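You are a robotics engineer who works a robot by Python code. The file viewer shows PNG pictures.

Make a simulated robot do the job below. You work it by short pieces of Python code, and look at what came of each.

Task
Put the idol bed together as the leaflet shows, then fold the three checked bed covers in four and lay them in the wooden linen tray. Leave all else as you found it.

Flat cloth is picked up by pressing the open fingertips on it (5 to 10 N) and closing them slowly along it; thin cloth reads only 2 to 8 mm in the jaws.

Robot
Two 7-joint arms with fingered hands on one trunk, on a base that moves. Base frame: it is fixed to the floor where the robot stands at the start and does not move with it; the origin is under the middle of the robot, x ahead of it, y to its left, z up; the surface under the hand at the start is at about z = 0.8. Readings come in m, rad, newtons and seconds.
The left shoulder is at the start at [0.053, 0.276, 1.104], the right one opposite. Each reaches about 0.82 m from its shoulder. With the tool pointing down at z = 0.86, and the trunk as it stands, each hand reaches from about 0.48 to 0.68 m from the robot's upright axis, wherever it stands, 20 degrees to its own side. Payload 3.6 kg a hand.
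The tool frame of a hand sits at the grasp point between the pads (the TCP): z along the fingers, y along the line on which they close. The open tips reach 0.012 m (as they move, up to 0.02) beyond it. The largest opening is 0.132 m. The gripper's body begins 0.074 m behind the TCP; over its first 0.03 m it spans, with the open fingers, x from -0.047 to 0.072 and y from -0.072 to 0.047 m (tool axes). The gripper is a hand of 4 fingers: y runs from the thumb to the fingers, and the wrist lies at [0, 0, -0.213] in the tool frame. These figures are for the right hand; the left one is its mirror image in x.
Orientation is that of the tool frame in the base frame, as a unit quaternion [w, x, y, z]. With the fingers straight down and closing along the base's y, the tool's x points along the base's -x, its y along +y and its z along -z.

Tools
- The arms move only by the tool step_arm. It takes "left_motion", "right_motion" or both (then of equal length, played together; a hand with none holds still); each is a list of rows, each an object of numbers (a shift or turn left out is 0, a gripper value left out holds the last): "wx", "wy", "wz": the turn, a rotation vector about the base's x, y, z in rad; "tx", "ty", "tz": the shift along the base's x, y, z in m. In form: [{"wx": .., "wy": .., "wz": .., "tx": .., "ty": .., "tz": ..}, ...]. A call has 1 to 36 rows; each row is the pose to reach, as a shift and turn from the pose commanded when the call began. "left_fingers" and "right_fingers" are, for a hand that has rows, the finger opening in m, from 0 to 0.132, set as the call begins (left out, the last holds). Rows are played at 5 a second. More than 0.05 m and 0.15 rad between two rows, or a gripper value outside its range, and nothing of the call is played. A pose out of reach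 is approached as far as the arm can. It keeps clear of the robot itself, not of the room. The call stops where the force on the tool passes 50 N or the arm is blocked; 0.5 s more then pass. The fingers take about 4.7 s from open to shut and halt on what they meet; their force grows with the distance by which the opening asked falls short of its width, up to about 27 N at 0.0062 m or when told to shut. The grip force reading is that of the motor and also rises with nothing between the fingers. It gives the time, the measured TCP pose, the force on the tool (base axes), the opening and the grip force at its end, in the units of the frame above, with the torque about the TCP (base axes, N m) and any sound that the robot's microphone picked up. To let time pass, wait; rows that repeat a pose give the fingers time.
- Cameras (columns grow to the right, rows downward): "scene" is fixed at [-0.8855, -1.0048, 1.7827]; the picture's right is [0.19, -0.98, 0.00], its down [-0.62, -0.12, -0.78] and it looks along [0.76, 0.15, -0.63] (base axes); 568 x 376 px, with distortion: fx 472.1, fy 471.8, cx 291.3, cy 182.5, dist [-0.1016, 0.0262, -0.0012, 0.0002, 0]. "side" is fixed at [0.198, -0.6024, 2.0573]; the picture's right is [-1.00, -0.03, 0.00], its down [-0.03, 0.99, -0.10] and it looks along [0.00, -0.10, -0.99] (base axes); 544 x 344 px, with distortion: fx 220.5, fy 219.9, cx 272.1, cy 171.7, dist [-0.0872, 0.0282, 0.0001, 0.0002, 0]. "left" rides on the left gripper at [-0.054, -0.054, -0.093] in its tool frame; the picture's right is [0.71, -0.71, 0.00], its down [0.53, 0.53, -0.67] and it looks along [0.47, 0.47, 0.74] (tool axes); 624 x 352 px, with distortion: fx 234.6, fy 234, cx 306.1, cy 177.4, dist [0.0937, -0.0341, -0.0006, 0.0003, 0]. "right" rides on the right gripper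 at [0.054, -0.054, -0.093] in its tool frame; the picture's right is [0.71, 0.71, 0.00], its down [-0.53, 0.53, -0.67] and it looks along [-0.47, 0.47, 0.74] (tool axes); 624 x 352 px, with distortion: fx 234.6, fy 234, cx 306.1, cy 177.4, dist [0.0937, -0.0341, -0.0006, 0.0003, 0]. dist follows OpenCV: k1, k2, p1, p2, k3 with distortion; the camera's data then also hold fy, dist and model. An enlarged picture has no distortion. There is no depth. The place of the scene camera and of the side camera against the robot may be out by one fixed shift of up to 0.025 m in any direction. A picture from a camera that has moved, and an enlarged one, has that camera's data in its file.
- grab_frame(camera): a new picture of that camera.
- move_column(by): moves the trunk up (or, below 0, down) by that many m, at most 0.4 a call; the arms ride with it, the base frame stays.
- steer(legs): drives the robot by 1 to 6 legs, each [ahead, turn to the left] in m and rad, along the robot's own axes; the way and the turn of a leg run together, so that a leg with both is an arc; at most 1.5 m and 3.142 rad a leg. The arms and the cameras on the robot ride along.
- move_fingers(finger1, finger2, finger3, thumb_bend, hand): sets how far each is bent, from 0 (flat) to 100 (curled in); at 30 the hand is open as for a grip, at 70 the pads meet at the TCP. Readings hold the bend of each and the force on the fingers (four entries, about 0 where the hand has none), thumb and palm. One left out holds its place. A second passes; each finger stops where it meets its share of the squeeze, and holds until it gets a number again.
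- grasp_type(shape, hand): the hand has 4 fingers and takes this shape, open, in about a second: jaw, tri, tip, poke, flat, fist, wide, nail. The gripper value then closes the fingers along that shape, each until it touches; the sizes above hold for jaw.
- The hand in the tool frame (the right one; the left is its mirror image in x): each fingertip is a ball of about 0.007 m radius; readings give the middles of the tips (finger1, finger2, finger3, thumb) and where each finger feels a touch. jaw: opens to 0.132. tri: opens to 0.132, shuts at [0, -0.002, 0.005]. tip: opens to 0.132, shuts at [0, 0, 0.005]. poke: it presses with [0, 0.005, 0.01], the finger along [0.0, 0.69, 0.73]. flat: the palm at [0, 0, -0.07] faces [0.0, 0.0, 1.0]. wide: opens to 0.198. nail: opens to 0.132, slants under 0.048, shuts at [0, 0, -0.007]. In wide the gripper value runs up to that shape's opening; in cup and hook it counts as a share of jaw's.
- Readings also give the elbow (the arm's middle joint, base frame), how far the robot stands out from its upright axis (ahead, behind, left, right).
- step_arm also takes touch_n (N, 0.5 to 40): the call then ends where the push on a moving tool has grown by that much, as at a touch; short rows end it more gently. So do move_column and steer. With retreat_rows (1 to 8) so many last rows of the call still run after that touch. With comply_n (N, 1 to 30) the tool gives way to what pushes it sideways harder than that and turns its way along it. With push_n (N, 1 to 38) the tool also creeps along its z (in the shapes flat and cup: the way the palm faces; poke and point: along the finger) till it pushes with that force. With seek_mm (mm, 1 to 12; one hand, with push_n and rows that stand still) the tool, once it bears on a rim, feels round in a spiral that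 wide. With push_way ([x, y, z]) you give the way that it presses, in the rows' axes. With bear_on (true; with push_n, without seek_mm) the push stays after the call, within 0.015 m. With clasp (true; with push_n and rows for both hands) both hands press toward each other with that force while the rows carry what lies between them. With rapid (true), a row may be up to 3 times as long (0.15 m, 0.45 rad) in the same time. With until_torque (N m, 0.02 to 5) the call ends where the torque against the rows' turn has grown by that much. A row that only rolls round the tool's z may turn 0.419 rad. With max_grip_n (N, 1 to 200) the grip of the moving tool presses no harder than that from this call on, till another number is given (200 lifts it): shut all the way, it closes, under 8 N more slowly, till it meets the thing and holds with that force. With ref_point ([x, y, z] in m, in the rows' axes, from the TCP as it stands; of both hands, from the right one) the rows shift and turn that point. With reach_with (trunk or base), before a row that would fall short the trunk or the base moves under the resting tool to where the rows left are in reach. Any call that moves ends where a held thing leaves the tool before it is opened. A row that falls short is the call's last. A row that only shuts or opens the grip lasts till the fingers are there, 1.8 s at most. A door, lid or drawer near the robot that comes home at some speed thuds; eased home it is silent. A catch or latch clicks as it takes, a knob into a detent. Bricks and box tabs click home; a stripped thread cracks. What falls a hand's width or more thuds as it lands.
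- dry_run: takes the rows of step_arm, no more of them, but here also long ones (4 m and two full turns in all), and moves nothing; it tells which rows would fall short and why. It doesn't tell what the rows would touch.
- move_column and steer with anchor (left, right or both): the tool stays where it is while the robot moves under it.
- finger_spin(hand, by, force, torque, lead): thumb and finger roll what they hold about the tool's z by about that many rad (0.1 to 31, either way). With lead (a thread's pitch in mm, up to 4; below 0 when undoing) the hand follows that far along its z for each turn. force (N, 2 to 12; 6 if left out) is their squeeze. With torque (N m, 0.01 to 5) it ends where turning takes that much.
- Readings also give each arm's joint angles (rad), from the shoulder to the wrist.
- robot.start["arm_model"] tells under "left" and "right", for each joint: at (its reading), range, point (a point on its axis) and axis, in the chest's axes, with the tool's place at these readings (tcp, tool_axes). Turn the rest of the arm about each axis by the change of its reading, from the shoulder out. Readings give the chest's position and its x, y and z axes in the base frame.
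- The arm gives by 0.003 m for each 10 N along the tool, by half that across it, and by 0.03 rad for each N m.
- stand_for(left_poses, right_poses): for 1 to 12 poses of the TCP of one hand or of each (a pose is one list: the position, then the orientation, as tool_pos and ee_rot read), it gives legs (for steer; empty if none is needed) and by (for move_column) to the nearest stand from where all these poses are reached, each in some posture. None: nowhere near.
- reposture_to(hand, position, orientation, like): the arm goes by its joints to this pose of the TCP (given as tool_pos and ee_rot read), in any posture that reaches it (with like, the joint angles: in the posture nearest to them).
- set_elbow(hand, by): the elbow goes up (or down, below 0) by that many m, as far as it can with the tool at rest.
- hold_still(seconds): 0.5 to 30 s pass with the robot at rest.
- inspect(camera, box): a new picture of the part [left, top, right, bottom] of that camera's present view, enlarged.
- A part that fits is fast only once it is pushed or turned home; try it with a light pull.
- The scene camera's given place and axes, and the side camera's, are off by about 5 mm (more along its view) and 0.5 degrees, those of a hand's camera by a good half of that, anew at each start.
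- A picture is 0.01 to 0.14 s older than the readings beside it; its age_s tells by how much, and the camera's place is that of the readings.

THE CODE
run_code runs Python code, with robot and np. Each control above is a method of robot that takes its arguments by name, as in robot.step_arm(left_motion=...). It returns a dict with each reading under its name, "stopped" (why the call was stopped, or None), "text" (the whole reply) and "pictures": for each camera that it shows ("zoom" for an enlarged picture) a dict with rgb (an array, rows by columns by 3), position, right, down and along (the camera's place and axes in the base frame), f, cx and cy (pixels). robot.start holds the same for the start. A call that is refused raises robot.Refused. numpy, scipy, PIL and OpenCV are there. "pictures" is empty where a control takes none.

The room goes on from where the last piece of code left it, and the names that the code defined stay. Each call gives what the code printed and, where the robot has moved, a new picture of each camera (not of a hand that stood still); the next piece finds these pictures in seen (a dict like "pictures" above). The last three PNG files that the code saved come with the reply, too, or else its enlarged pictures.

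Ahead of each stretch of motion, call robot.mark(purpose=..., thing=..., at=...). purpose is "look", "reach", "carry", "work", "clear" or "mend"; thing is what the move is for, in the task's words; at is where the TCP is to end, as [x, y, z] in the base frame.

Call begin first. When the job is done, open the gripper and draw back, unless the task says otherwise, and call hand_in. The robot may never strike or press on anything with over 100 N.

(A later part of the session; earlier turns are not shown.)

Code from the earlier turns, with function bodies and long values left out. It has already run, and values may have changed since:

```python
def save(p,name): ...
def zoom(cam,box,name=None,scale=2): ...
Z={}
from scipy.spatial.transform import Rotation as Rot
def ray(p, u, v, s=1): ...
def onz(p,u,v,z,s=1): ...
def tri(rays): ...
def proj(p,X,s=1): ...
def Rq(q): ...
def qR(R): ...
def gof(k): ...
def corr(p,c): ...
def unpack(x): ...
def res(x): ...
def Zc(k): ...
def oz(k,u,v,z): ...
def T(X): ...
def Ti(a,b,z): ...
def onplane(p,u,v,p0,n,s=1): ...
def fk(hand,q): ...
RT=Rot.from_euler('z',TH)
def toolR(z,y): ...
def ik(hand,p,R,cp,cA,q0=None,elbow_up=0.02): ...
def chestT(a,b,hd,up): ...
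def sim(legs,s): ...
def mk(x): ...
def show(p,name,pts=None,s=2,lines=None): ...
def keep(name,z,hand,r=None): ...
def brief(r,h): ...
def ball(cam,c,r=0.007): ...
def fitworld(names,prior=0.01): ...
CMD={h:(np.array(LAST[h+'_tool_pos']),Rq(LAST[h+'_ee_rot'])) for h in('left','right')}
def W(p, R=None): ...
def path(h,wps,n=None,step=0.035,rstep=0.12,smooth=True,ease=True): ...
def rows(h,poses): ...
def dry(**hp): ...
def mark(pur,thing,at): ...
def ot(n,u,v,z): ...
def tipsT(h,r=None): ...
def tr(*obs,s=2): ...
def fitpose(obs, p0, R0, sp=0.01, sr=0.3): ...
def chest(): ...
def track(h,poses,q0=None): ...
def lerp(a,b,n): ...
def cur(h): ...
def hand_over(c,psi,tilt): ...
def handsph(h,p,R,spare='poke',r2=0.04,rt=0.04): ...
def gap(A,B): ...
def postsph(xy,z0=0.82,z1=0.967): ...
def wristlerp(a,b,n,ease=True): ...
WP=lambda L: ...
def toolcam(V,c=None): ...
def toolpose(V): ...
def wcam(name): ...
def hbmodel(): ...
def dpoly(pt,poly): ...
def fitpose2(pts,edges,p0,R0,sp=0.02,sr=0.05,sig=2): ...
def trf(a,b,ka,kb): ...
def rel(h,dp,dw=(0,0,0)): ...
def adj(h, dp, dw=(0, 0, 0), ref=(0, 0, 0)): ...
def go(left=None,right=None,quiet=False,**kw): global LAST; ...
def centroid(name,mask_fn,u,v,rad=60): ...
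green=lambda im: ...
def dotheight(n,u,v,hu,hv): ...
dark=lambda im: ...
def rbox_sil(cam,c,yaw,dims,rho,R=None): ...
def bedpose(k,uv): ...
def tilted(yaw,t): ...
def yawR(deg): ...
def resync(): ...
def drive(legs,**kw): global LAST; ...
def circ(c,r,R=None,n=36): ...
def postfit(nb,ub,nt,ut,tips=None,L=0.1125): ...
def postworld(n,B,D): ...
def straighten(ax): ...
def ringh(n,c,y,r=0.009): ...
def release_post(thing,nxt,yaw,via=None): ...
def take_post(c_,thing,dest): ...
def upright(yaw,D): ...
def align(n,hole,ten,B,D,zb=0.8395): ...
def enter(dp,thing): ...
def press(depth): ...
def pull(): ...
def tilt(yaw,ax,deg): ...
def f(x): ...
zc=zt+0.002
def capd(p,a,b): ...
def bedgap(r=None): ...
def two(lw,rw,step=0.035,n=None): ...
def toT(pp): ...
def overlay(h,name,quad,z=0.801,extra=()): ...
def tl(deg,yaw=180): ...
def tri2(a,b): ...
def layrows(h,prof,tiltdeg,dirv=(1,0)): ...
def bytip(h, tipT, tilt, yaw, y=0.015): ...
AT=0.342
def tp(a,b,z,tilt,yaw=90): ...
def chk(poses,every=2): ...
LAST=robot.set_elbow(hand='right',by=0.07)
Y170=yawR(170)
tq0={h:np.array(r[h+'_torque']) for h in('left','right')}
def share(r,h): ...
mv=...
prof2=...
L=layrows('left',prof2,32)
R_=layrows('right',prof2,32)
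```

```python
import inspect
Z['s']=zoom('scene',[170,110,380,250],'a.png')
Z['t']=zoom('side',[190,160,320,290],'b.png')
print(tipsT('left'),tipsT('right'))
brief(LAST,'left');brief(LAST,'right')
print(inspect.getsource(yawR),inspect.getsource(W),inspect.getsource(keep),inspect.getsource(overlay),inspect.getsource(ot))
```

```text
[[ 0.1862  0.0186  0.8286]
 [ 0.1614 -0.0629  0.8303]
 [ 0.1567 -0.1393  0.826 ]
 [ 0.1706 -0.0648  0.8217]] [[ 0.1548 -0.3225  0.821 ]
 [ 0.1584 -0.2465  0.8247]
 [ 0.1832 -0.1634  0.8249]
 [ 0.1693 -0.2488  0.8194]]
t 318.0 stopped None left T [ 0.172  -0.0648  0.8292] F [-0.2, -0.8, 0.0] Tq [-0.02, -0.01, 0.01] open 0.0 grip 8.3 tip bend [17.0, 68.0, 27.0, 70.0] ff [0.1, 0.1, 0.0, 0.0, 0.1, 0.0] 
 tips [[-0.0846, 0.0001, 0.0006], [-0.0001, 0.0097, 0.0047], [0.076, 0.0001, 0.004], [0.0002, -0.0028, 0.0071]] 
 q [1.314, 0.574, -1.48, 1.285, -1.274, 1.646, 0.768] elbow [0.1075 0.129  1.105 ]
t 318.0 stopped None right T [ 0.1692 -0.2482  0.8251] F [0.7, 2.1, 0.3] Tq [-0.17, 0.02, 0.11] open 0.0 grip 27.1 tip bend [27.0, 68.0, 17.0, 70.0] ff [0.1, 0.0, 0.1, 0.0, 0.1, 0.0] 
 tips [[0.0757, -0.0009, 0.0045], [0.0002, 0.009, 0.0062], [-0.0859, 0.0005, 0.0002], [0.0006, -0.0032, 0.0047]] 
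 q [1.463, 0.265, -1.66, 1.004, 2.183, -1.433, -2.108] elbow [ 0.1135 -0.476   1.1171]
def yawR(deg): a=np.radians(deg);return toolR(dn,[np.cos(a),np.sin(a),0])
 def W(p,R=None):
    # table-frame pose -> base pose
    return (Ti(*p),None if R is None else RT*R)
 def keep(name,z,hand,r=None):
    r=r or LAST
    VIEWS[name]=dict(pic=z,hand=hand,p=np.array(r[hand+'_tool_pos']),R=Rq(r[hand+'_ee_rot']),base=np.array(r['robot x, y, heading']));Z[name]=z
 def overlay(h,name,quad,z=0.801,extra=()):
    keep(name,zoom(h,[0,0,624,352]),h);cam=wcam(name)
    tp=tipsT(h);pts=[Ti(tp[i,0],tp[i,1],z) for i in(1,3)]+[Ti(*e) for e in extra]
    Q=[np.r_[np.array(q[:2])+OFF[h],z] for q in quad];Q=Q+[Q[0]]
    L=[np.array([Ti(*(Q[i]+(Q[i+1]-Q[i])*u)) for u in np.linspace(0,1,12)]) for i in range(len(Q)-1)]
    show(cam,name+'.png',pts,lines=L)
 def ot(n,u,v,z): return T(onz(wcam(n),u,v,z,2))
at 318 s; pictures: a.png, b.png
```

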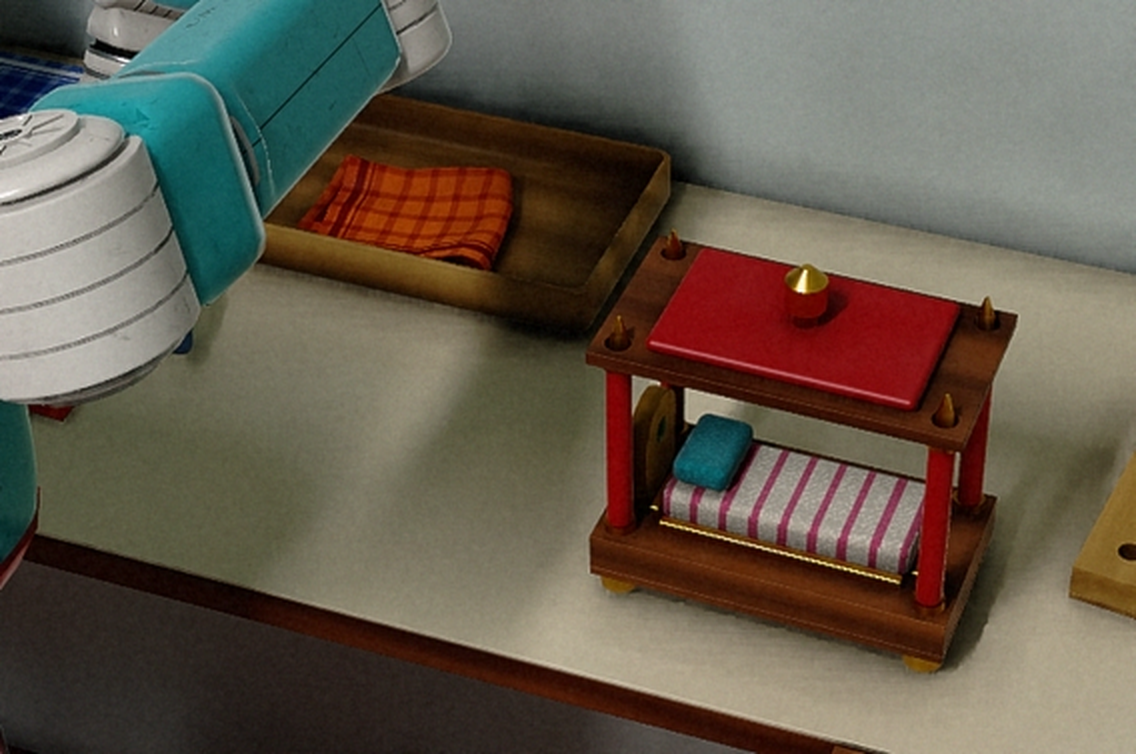

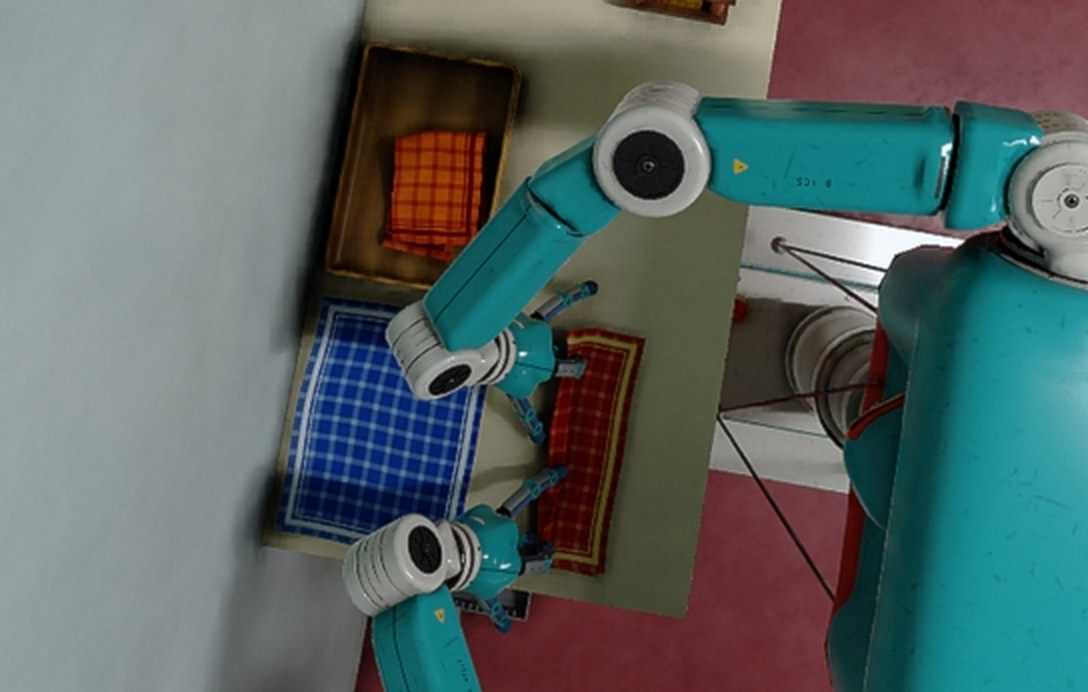

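```python
def relrows(h,prof):
    p,R=CMD[h];d=RT.apply([1,0,0]);out=[]
    ax=R.apply([1,0,0]);ax[2]=0;ax/=np.linalg.norm(ax)
    if np.dot(np.cross(ax,[0,0,1]),d)<0: ax=-ax
    for s,dz,t in prof: out.append((p+d*s+[0,0,dz],Rot.from_rotvec(ax*np.radians(-t))*R))
    return out
relp=[(0,0,0),(0.002,0,0),(0.010,0.001,3),(0.022,0.006,7),(0.034,0.016,12),(0.042,0.034,18),(0.044,0.055,24)]
def plan_release(lend,rend,n=13):
    L=relrows('left',relp);Rr=relrows('right',relp)
    sv=dict(CMD);CMD['left']=L[-1];CMD['right']=Rr[-1]
    L2=path('left',[lend],n=n-4,ease=False);L2+= [L2[-1]]*4
    R2=path('right',[rend],n=n,ease=True)
    CMD.update(sv)
    return L+L2,Rr+R2
L,Rr=plan_release(W([0.24,0.03,0.92],yawR(170)),W([0.15,-0.157,0.895],yawR(90)))
for l,r in zip(L,Rr):
    pl,Rl=toT(l);pr,R_=toT(r)
    print(np.round(pl,3),np.round(pr,3),round(gap(handsph('left',pl,Rl,'tip',0.017,0.017),handsph('right',pr,R_,'tip',0.017,0.017)),3))
dry(left=L,right=Rr);chk(Rr,4)
```

```text
[ 0.172 -0.065  0.829] [ 0.169 -0.248  0.825] 0.009
[ 0.174 -0.065  0.829] [ 0.171 -0.248  0.825] 0.009
[ 0.182 -0.065  0.83 ] [ 0.179 -0.248  0.826] 0.009
[ 0.194 -0.065  0.835] [ 0.191 -0.248  0.831] 0.01
[ 0.206 -0.065  0.845] [ 0.203 -0.248  0.841] 0.011
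[ 0.214 -0.065  0.863] [ 0.211 -0.248  0.859] 0.011
[ 0.216 -0.065  0.884] [ 0.213 -0.248  0.88 ] 0.011
[ 0.219 -0.054  0.888] [ 0.209 -0.242  0.881] 0.014
[ 0.221 -0.044  0.892] [ 0.205 -0.236  0.882] 0.018
[ 0.224 -0.033  0.896] [ 0.2   -0.229  0.883] 0.023
[ 0.227 -0.023  0.9  ] [ 0.195 -0.222  0.884] 0.029
[ 0.229 -0.012  0.904] [ 0.19  -0.214  0.886] 0.036
[ 0.232 -0.002  0.908] [ 0.184 -0.207  0.887] 0.044
[0.235 0.009 0.912] [ 0.179 -0.198  0.888] 0.053
[0.237 0.019 0.916] [ 0.173 -0.191  0.89 ] 0.063
[0.24 0.03 0.92] [ 0.168 -0.183  0.891] 0.073
[0.24 0.03 0.92] [ 0.163 -0.176  0.892] 0.074
[0.24 0.03 0.92] [ 0.158 -0.169  0.893] 0.074
[0.24 0.03 0.92] [ 0.154 -0.163  0.894] 0.073
[0.24 0.03 0.92] [ 0.15  -0.157  0.895] 0.069
every row is in reach
left fingertips at the last pose, as now bent (base frame): [[0.41, -0.068, 0.92], [0.374, -0.146, 0.915], [0.36, -0.221, 0.916], [0.387, -0.15, 0.914]]
right fingertips at the last pose, as now bent (base frame): [[0.193, -0.31, 0.891], [0.27, -0.312, 0.889], [0.352, -0.333, 0.895], [0.268, -0.324, 0.89]]
[ 0.169 -0.248  0.825] 0.0 [ 0.11 -0.47  1.12] bed 0.144 wall 0.118 low 0.808
[ 0.203 -0.248  0.841] 0.0 [ 0.12 -0.48  1.15] bed 0.164 wall 0.123 low 0.825
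[ 0.205 -0.236  0.882] 0.0 [ 0.12 -0.48  1.2 ] bed 0.205 wall 0.168 low 0.867
[ 0.184 -0.207  0.887] 0.0 [ 0.11 -0.46  1.22] bed 0.235 wall 0.195 low 0.872
[ 0.163 -0.176  0.892] 0.0 [ 0.1  -0.42  1.24] bed 0.273 wall 0.195 low 0.878
[ 0.15  -0.157  0.895] 0.0 [ 0.09 -0.4   1.26] bed 0.298 wall 0.204 low 0.881
at 318 s; pictures: scene, side
```

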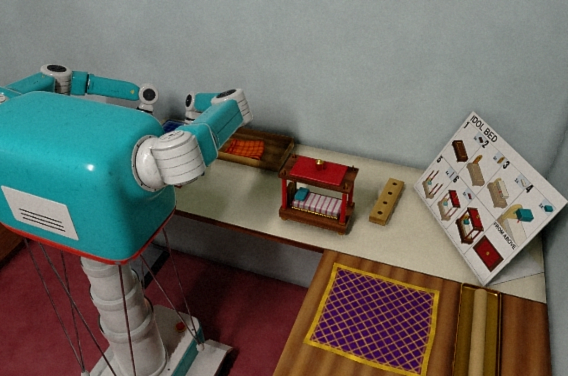

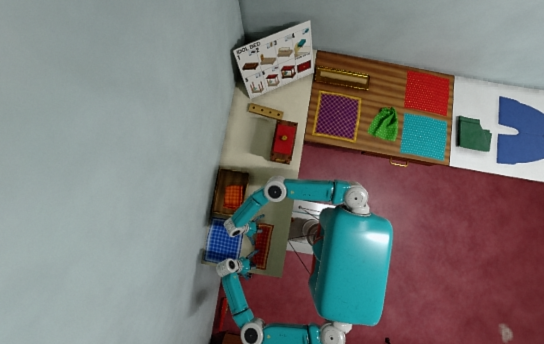

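```python
mark('clear','red checked bed cover',Rr[-1][0])
r=go(left=L,right=Rr,left_fingers=0.02,right_fingers=0.02)
Z['t']=zoom('side',[225,215,305,285],'a.png')
keep('rr1',zoom('right',[0,0,624,352],'b.png'),'right')
keep('rl1',zoom('left',[0,0,624,352],'c.png'),'left')
```

```text
t 323.0 stopped None left T [0.2398 0.0296 0.9199] F [-0.1, -0.1, 0.1] Tq [0.01, -0.02, 0.0] open 0.0205 grip 0.1 tip bend [6.0, 64.0, 6.0, 64.0] ff [0.0, 0.1, 0.0, 0.1, 0.0, 0.1] 
 tips [[-0.0957, 0.0002, -0.009], [-0.0002, 0.016, 0.005], [0.0965, -0.0004, -0.0106], [-0.0003, -0.0164, 0.0049]] 
 q [1.396, 1.059, -1.393, 1.747, -1.536, 1.381, 0.799] elbow [0.0553 0.2487 1.187 ]
 err [-0.0002 -0.0004 -0.0001] 0.0063
t 323.0 stopped None right T [ 0.1498 -0.1572  0.8949] F [0.0, -0.2, 0.3] Tq [0.03, -0.02, 0.0] open 0.0198 grip 0.1 tip bend [12.0, 64.0, 6.0, 64.0] ff [0.0, 0.0, 0.0, 0.1, 0.1, 0.1] 
 tips [[0.089, 0.0002, -0.0029], [0.0002, 0.0176, 0.0046], [-0.095, -0.0006, -0.0087], [0.0, -0.0169, 0.0044]] 
 q [1.981, 0.152, -1.897, 1.443, 2.049, -0.969, -0.119] elbow [ 0.091  -0.3966  1.2609]
 err [-0.0002 -0.0002 -0.0001] 0.008
at 323 s; pictures: scene, right, left, side, a.png, b.png, c.png
```

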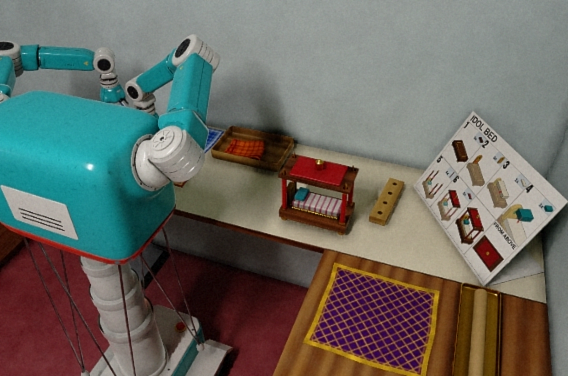

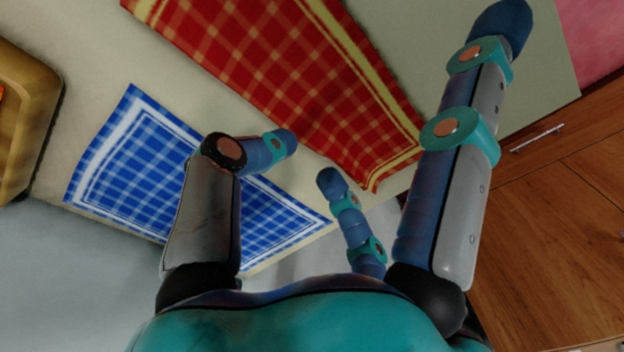

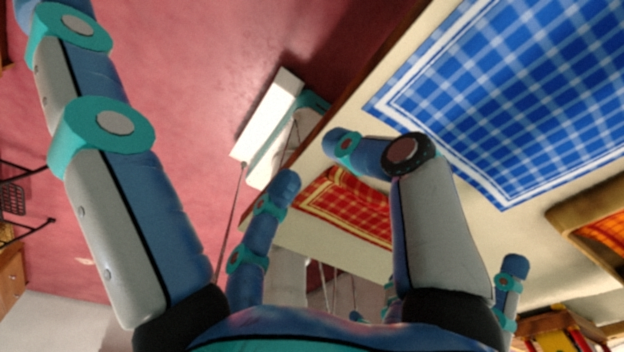

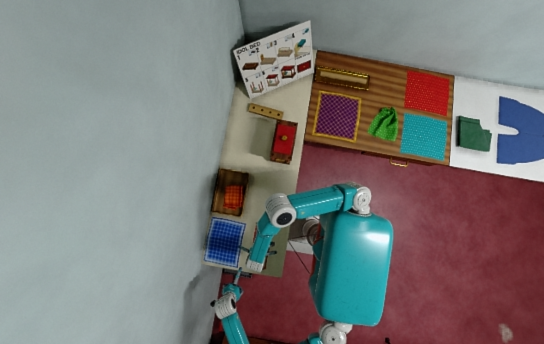

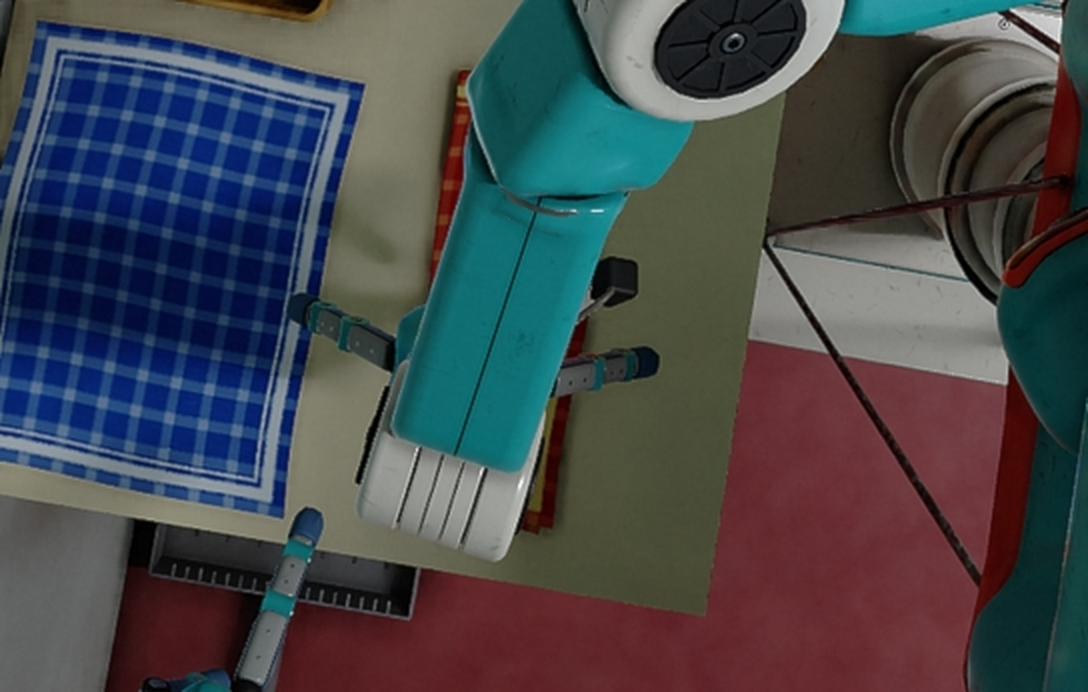

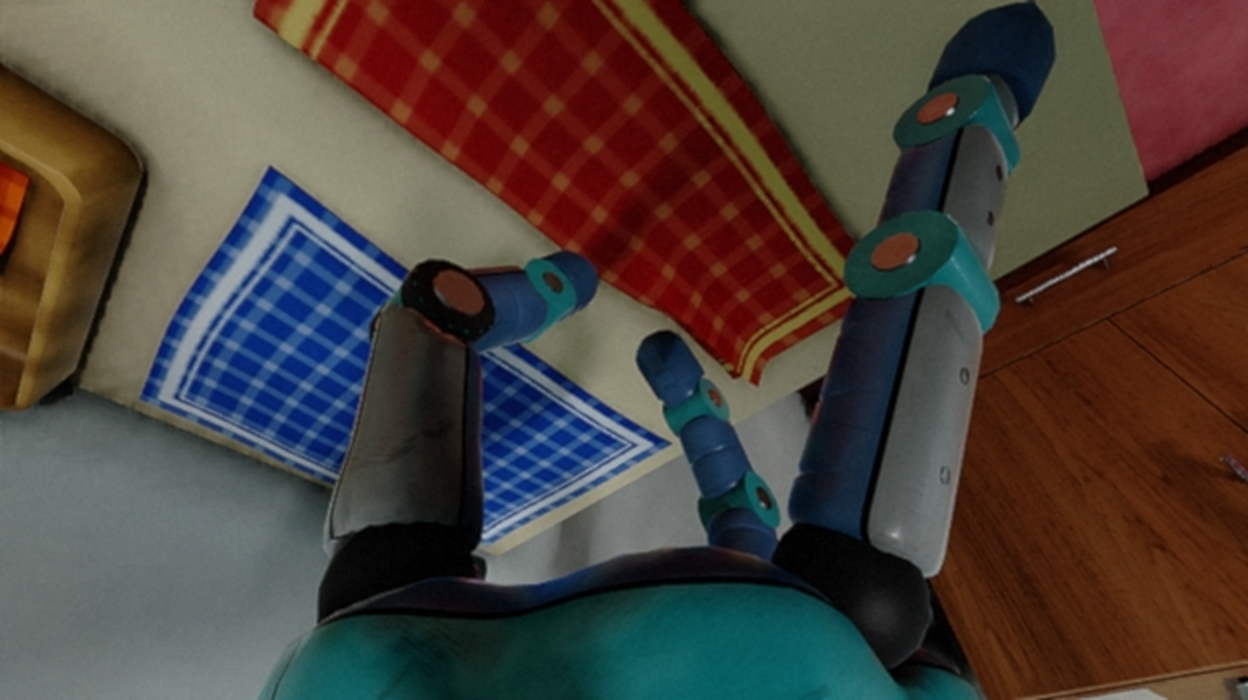

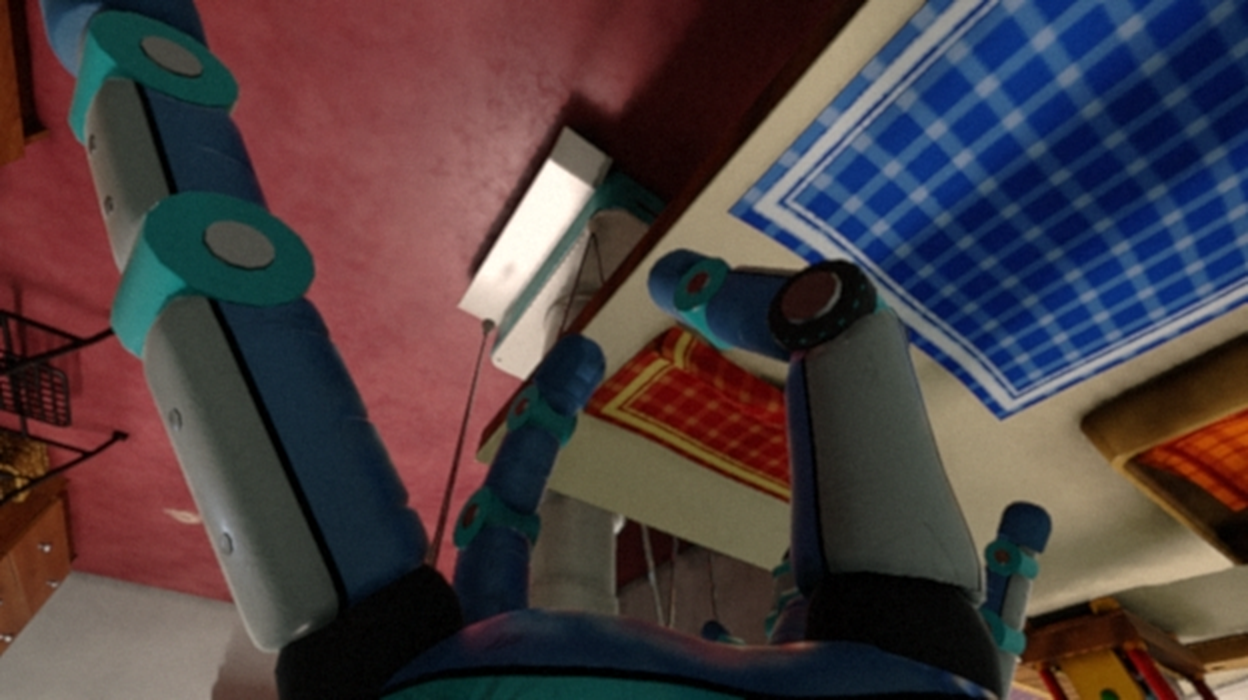

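```python
for nm,u,v,z in [('foldR',255,15,0.806),('foldL',757,385,0.806),('Ledge',800,345,0.802),('Ledge2',845,318,0.802),('near1',690,5,0.802),('near2',770,125,0.802),('near3',850,235,0.802),('fold',400,125,0.81),('fold',550,235,0.81),('fold',650,305,0.81),('blueNR',271,166,0.80),('blueNL',671,443,0.80),('blueFR',141,400,0.80)]:
    print(nm,np.round(ot('rr1',u,v,z),4))
for nm,u,v in [('foldR',459,71),('nearL',553,527),('nearL2',535,532),('blueNR',364,84),('blueNL',283,517),('blueFR',38,21)]:
    print(nm,np.round(T(oz('t',u,v,zc+0.002)),4))
for nm,u,v,z in [('nearL',585,410,0.805),('foldL',672,325,0.81),('blueNL',728,211,0.804),('blueNR',1001,419,0.804)]:
    print(nm,np.round(ot('rl1',u,v,z),4))
```

```text
foldR [ 0.1897 -0.2789  0.806 ]
foldL [ 0.1755 -0.0274  0.806 ]
Ledge [ 0.1448 -0.0324  0.802 ]
Ledge2 [ 0.12   -0.0323  0.802 ]
near1 [ 0.0927 -0.183   0.802 ]
near2 [ 0.0952 -0.1344  0.802 ]
near3 [ 0.0964 -0.0723  0.802 ]
fold [ 0.1859 -0.2303  0.81  ]
fold [ 0.1822 -0.1657  0.81  ]
fold [ 0.1777 -0.1105  0.81  ]
blueNR [ 0.2407 -0.2599  0.8   ]
blueNL [ 0.247  -0.0156  0.8   ]
blueFR [ 0.4372 -0.2653  0.8   ]
foldR [ 0.191  -0.2784  0.7987]
nearL [ 0.0939 -0.0345  0.7987]
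nearL2 [ 0.1037 -0.0301  0.7987]
blueNR [ 0.2446 -0.262   0.7987]
blueNL [ 0.2476 -0.0147  0.7987]
blueFR [ 0.4398 -0.2665  0.7987]
nearL [ 0.1004 -0.0426  0.805 ]
foldL [ 0.1883 -0.041   0.81  ]
blueNL [ 0.2503 -0.0233  0.804 ]
blueNR [ 0.2467 -0.2713  0.804 ]
at 323 s; pictures: none, as the robot has not moved
```

```python
tq0['right']=np.array(LAST['right_torque'])
P=W([0.143,-0.1525,0.818],yawR(90))
mark('reach','red checked bed cover',P[0])
r=go(right=path('right',[P],n=7),right_fingers=0.05,quiet=True)
brief(r,'right')
r=go(right=[CMD['right']]*4,push_n=8)
print(share(r,'right'),tipsT('right'))
```

```text
t 324.7 stopped None right T [ 0.1429 -0.1524  0.8175] F [-0.3, 0.2, 0.1] Tq [-0.03, -0.06, 0.0] open 0.0491 grip 0.1 tip bend [12.0, 55.0, 6.0, 55.0] ff [0.1, 0.1, 0.0, 0.0, 0.1, 0.0] 
 tips [[0.089, 0.0002, -0.0029], [0.0, 0.0318, 0.0051], [-0.095, -0.0006, -0.0087], [-0.0003, -0.0322, 0.005]] 
 q [1.855, 0.037, -1.983, 1.358, 1.963, -0.874, -0.084] elbow [ 0.0936 -0.378   1.2081]
t 326.0 stopped None right T [ 0.1433 -0.152   0.8124] F [-0.9, 0.1, 9.4] Tq [0.03, -0.04, 0.0] open 0.0508 grip 0.1 tip bend [12.0, 56.0, 6.0, 55.0] ff [0.1, 0.0, 0.1, 0.0, 0.0, 0.1] 
 tips [[0.089, 0.0002, -0.0029], [-0.0004, 0.0306, 0.0047], [-0.095, -0.0006, -0.0087], [-0.0003, -0.0322, 0.005]] 
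 q [1.841, 0.031, -1.986, 1.347, 1.955, -0.869, -0.084] elbow [ 0.0935 -0.377   1.2031]
 err [ 0.0003  0.0005 -0.0056] 0.0102
-0.0003057384885308993 [[ 0.0543 -0.1513  0.8146]
 [ 0.1439 -0.1213  0.8078]
 [ 0.2382 -0.1531  0.8218]
 [ 0.1435 -0.1841  0.8073]]
at 326 s; pictures: scene, right, side
```

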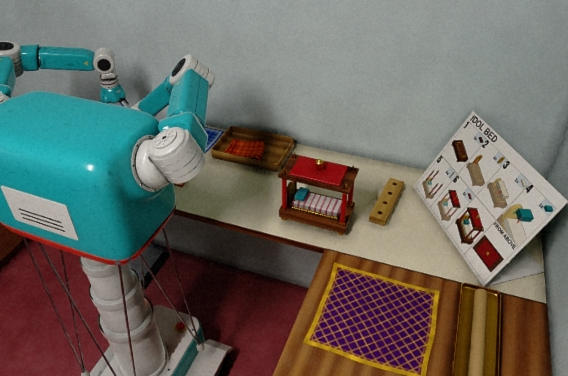

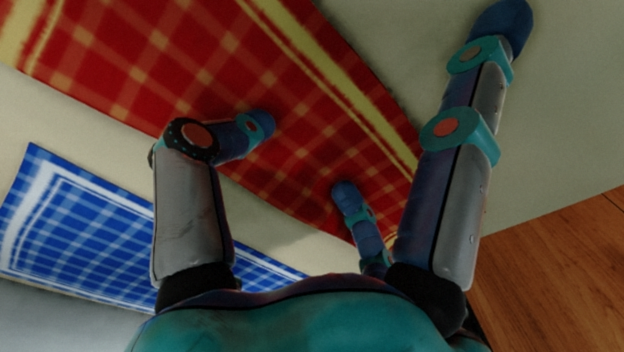

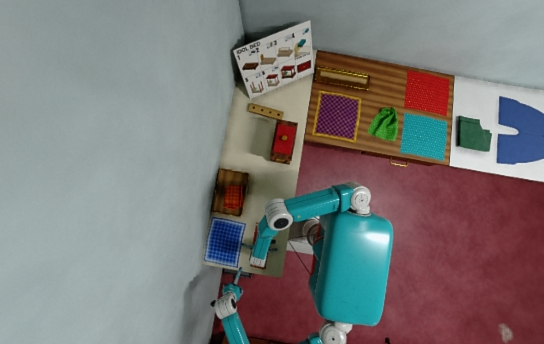

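```python
mark('work','red checked bed cover',CMD['right'][0])
r=go(right=[CMD['right']]*9,push_n=8,right_fingers=0.0)
print(tipsT('right'))
keep('rr2',zoom('right',[120,0,520,300],'a.png'),'right')
```

```text
t 330.4 stopped None right T [ 0.1437 -0.153   0.8126] F [-0.7, -0.9, 8.2] Tq [-0.02, -0.02, 0.01] open 0.0002 grip 26.9 tip bend [27.0, 69.0, 21.0, 70.0] ff [0.0, 0.0, 0.1, 0.0, 0.0, 0.0] 
 tips [[0.0769, -0.0001, 0.0045], [0.0005, 0.0086, 0.0052], [-0.0805, 0.0003, 0.0019], [-0.0005, -0.0043, 0.0044]] 
 q [1.841, 0.031, -1.986, 1.347, 1.955, -0.873, -0.086] elbow [ 0.0935 -0.3781  1.203 ]
 err [ 0.0004 -0.0011  0.0002] 0.008
[[ 0.0668 -0.1527  0.8077]
 [ 0.1432 -0.1444  0.8074]
 [ 0.2242 -0.1531  0.8112]
 [ 0.1442 -0.1573  0.8082]]
at 330 s; pictures: scene, right, side, a.png
```

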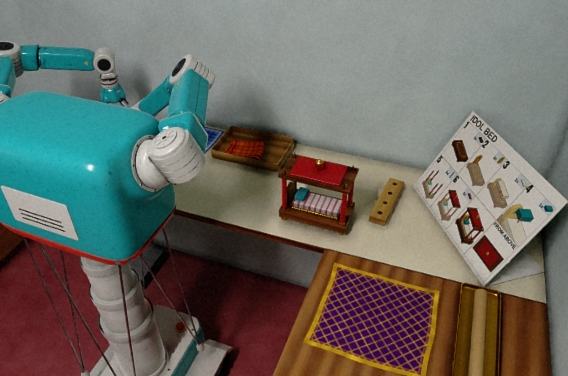

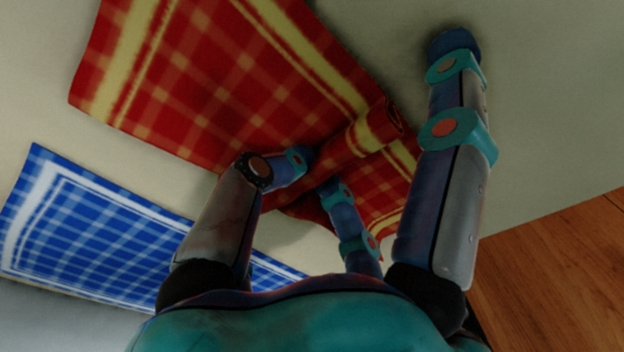

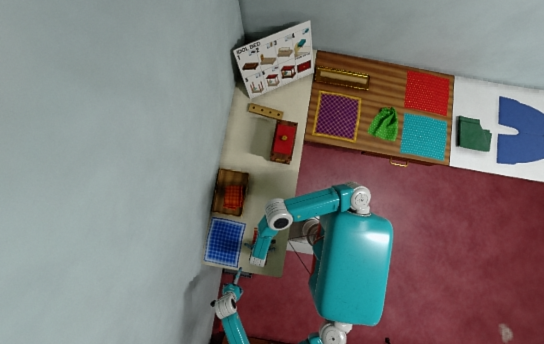

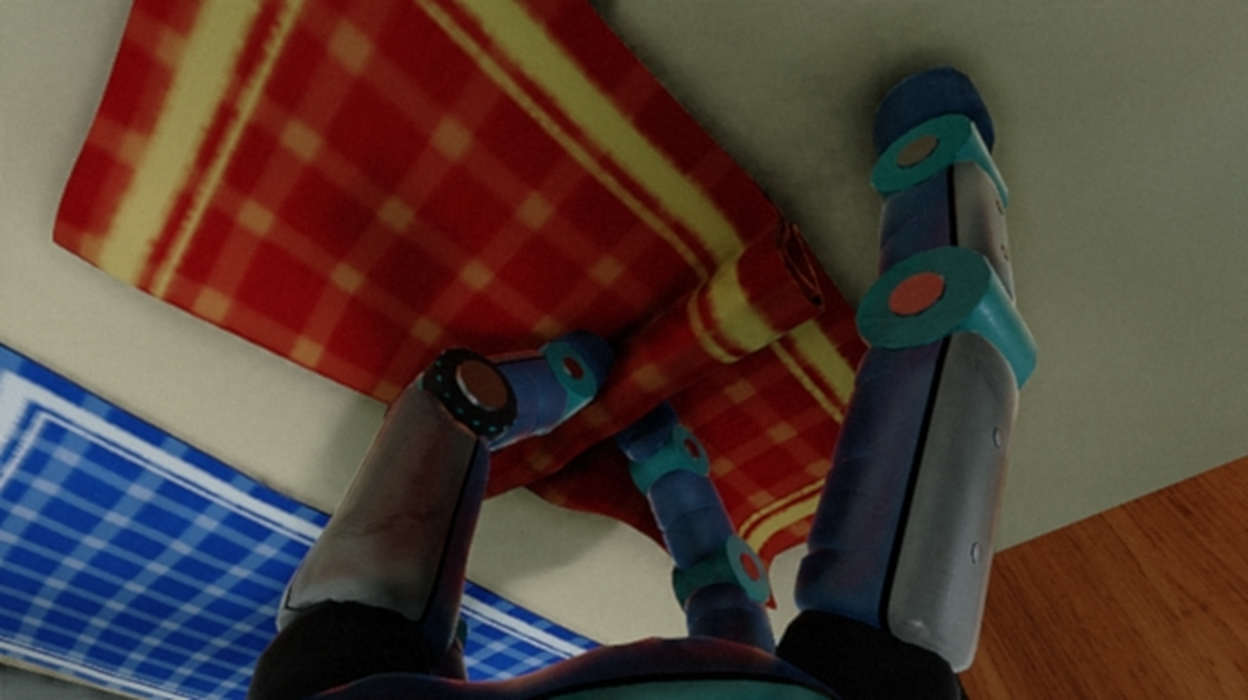

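```python
p0=T(CMD['right'][0])
carry=path('right',[W([p0[0],p0[1],0.88],yawR(90)),W([p0[0]+0.01,p0[1]-0.005,0.945],yawR(90)),tp(0.24,-0.23,0.98,8),tp(AT,-0.335,0.968,18)],step=0.022)
print(len(carry));dry(right=carry)
lay=[tp(AT,b,z,t) for b,z,t in [(-0.35,0.96,20),(-0.37,0.95,22),(-0.39,0.94,24),(-0.41,0.93,26),(-0.43,0.918,28),(-0.45,0.904,30),(-0.467,0.889,32),(-0.481,0.873,34),(-0.491,0.86,35),(-0.495,0.852,36)]]
chk(carry+lay,3)
pl,Rl=toT(CMD['left']);print(min(gap(handsph('left',pl,Rl,'tip',0.017,0.017),handsph('right',*toT(x),'tip',0.007,0.007)) for x in carry))
```

```text
21
every row is in reach
right fingertips at the last pose, as now bent (base frame): [[0.358, -0.511, 0.961], [0.435, -0.514, 0.963], [0.512, -0.534, 0.963], [0.433, -0.526, 0.959]]
[ 0.144 -0.153  0.829] 0.0 [ 0.09 -0.38  1.21] bed 0.279 wall 0.21 low 0.815
[ 0.144 -0.153  0.88 ] 0.0 [ 0.09 -0.39  1.25] bed 0.296 wall 0.21 low 0.866
[ 0.152 -0.157  0.94 ] 0.0 [ 0.09 -0.41  1.28] bed 0.313 wall 0.202 low 0.926
[ 0.186 -0.183  0.968] 0.0 [ 0.09 -0.45  1.29] bed 0.298 wall 0.168 low 0.954
[ 0.241 -0.231  0.98 ] 0.0 [ 0.1  -0.5   1.28] bed 0.266 wall 0.113 low 0.965
[ 0.283 -0.272  0.979] 0.0 [ 0.11 -0.53  1.26] bed 0.237 wall 0.071 low 0.964
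[ 0.32  -0.31   0.974] 0.0 [ 0.11 -0.55  1.24] bed 0.21 wall 0.034 low 0.959
[ 0.342 -0.35   0.96 ] 0.0 [ 0.11 -0.58  1.22] bed 0.18 wall 0.012 low 0.944
[ 0.342 -0.41   0.93 ] 0.0 [ 0.09 -0.63  1.19] bed 0.13 wall 0.012 low 0.913
[ 0.342 -0.467  0.889] 0.0 [ 0.08 -0.66  1.15] bed 0.077 wall 0.012 low 0.872
[ 0.342 -0.495  0.852] 0.0 [ 0.07 -0.66  1.12] bed 0.038 wall 0.012 low 0.835
0.06134508881891658
at 330 s; pictures: scene, side
```

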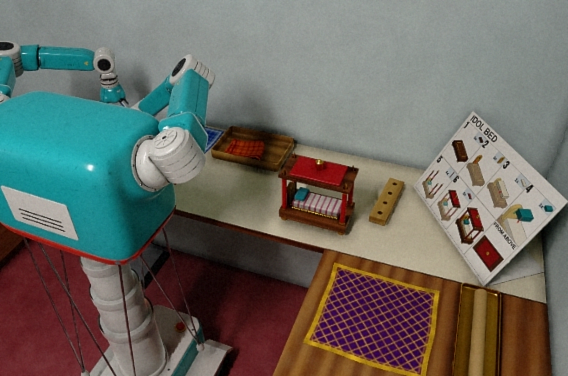

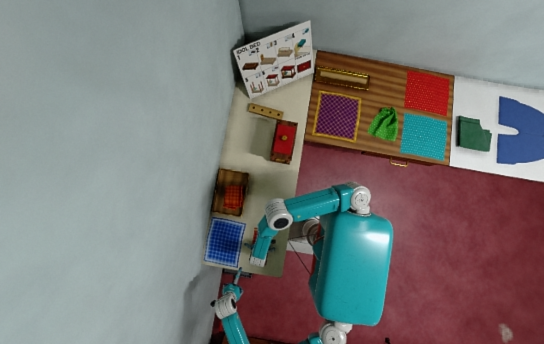

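```python
mark('carry','red checked bed cover',carry[-1][0])
r=go(right=carry)
print(bedgap())
Z['s']=zoom('scene',[190,85,310,175],'a.png')
Z['t']=zoom('side',[200,160,280,240],'b.png')
keep('rl2',zoom('left',[0,0,624,352],'c.png'),'left')
```

```text
t 335.1 stopped None right T [ 0.3409 -0.335   0.9644] F [0.0, 0.1, 0.3] Tq [-0.05, -0.02, 0.0] open 0.0002 grip 27.5 tip bend [27.0, 69.0, 20.0, 70.0] ff [0.0, 0.0, 0.0, 0.0, 0.0, 0.0] 
 tips [[0.0769, -0.0001, 0.0045], [0.0005, 0.0086, 0.0052], [-0.081, 0.0005, 0.0015], [-0.0005, -0.0043, 0.0044]] 
 q [1.7, 0.644, -1.684, 1.1, 2.169, -1.141, -0.935] elbow [ 0.1088 -0.5658  1.225 ]
 err [-0.0011  0.     -0.0036] 0.003
0.191
at 336 s; pictures: scene, right, side, a.png, b.png, c.png
```

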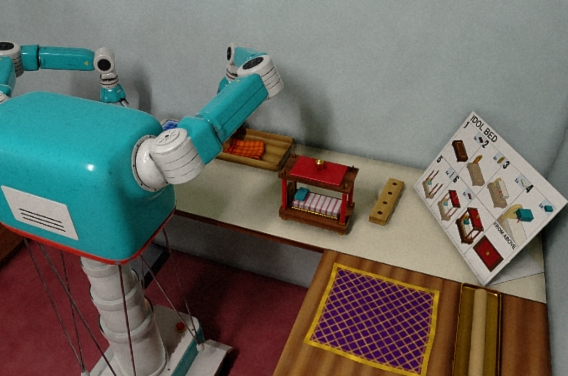

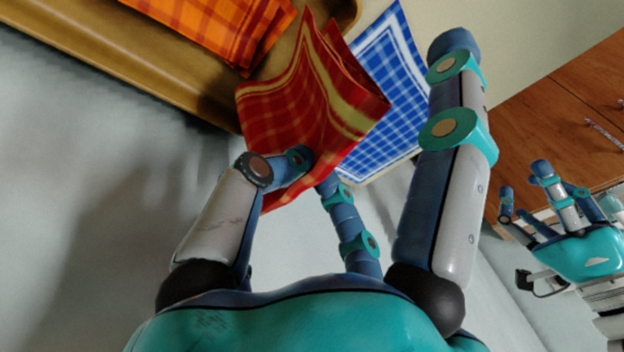

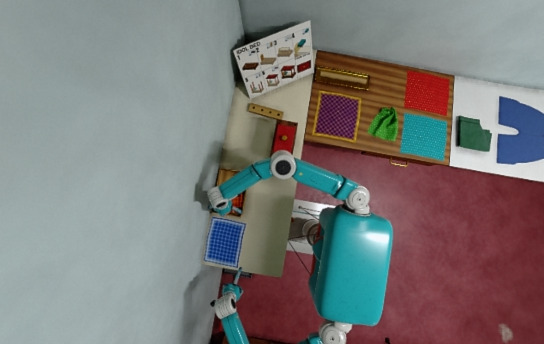

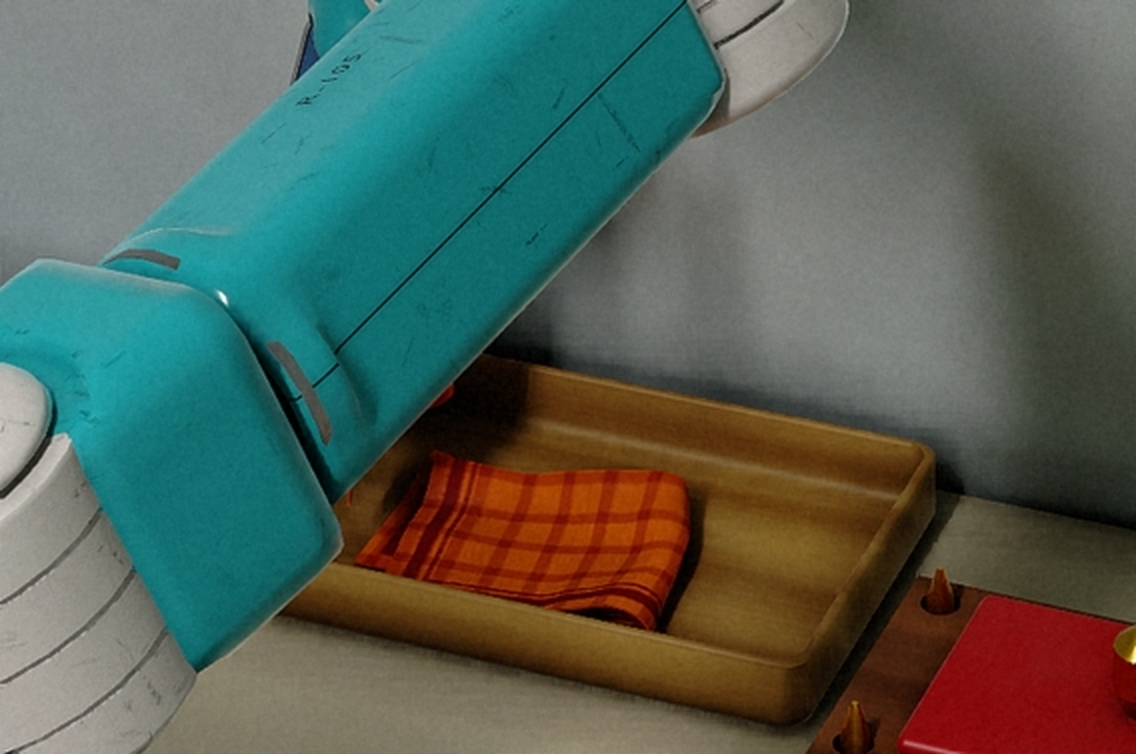

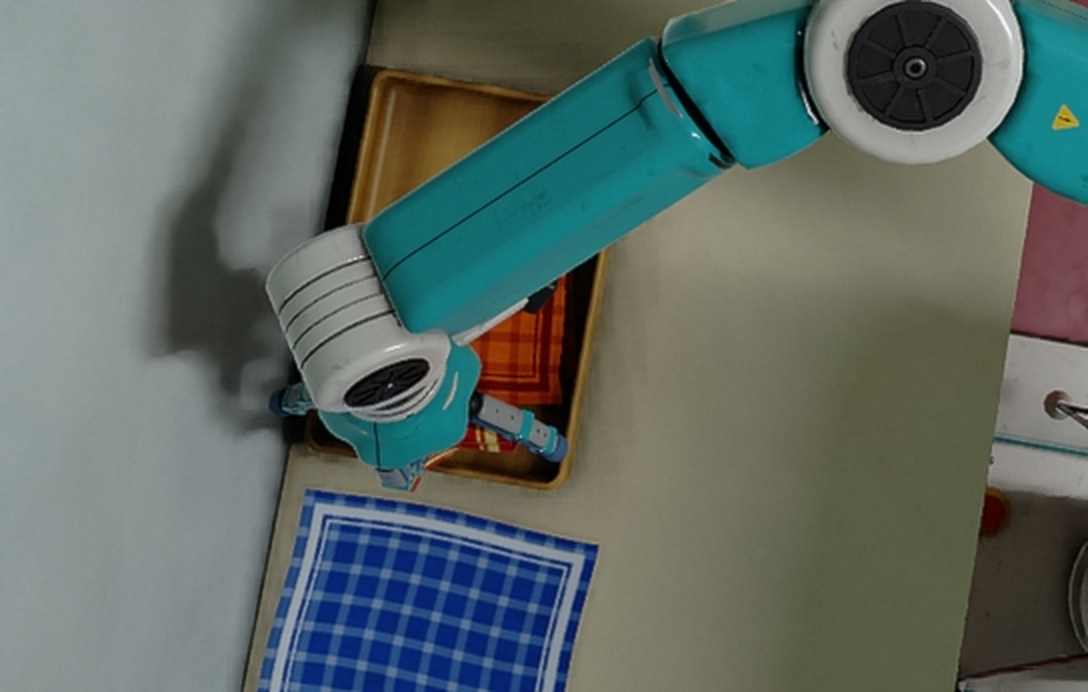

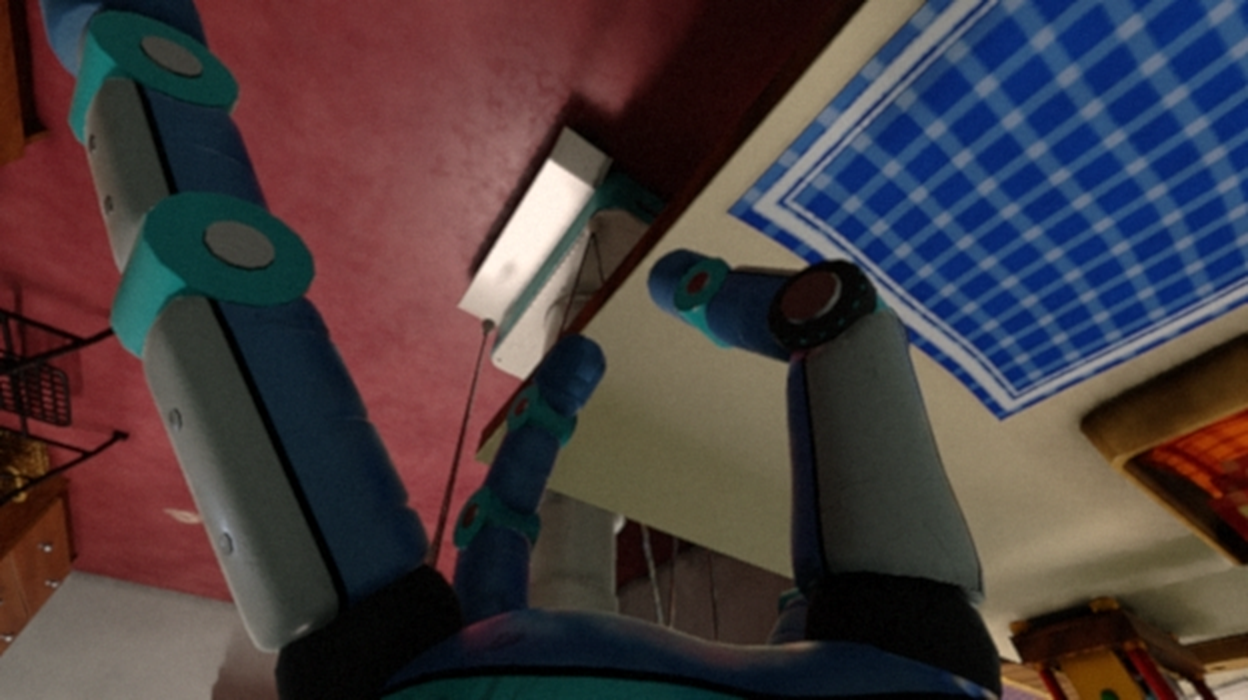

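```python
keep('rr3',zoom('right',[140,0,420,170],'a.png'),'right')
Z['t']=zoom('side',[215,190,255,222],'b.png')
print(LAST['text'])
```

```text
t: 335.1
left_tool_pos: [0.3835, -0.1487, 0.9202]
left_ee_rot: [-0.001, -0.588, 0.809, -0.003]
left_force: [-0.4, 0.0, 0.1]
left_torque: [-0.01, -0.06, 0.0]
left_opening: 0.0205
left_grip_force: 0.0
left_shape: tip
left_bend: [6.0, 64.0, 6.0, 64.0]
left_finger forces: [0.1, 0.1, 0.1, 0.0, 0.0, 0.1]
left_fingertips: [[-0.0957, 0.0002, -0.009], [-0.0002, 0.016, 0.005], [0.0965, -0.0004, -0.0106], [-0.0003, -0.0164, 0.0049]]
left_joint angles: [1.4, 1.063, -1.391, 1.749, -1.534, 1.382, 0.799]
left_elbow: [0.2309, 0.094, 1.186]
right_tool_pos: [0.4329, -0.5237, 0.9644]
right_ee_rot: [0.012, 0.069, 0.985, 0.155]
right_force: [0.0, 0.1, 0.3]
right_torque: [-0.05, -0.02, 0.0]
right_opening: 0.0002
right_grip_force: 27.5
right_shape: tip
right_bend: [27.0, 69.0, 20.0, 70.0]
right_finger forces: [0.0, 0.0, 0.0, 0.0, 0.0, 0.0]
right_fingertips: [[0.0769, -0.0001, 0.0045], [0.0005, 0.0086, 0.0052], [-0.081, 0.0005, 0.0015], [-0.0005, -0.0043, 0.0044]]
right_joint angles: [1.7, 0.644, -1.684, 1.1, 2.169, -1.141, -0.935]
right_elbow: [0.171, -0.72, 1.225]
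right joints allow a turn about the tool's z of: [4.189, -2.094]
trunk travel left (down, up): [-0.431, 0.244]
robot x, y, heading: [-0.1269, -0.3317, -0.15]
stands out: [0.67, 0.26, 0.55, 0.42]
chest position: [-0.1182, -0.334, 1.1536]
chest axes: [[0.9889, -0.1461, -0.0276], [0.1462, 0.9893, -0.0002], [0.0273, -0.0039, 0.9996]]
at 336 s; pictures: a.png, b.png
```

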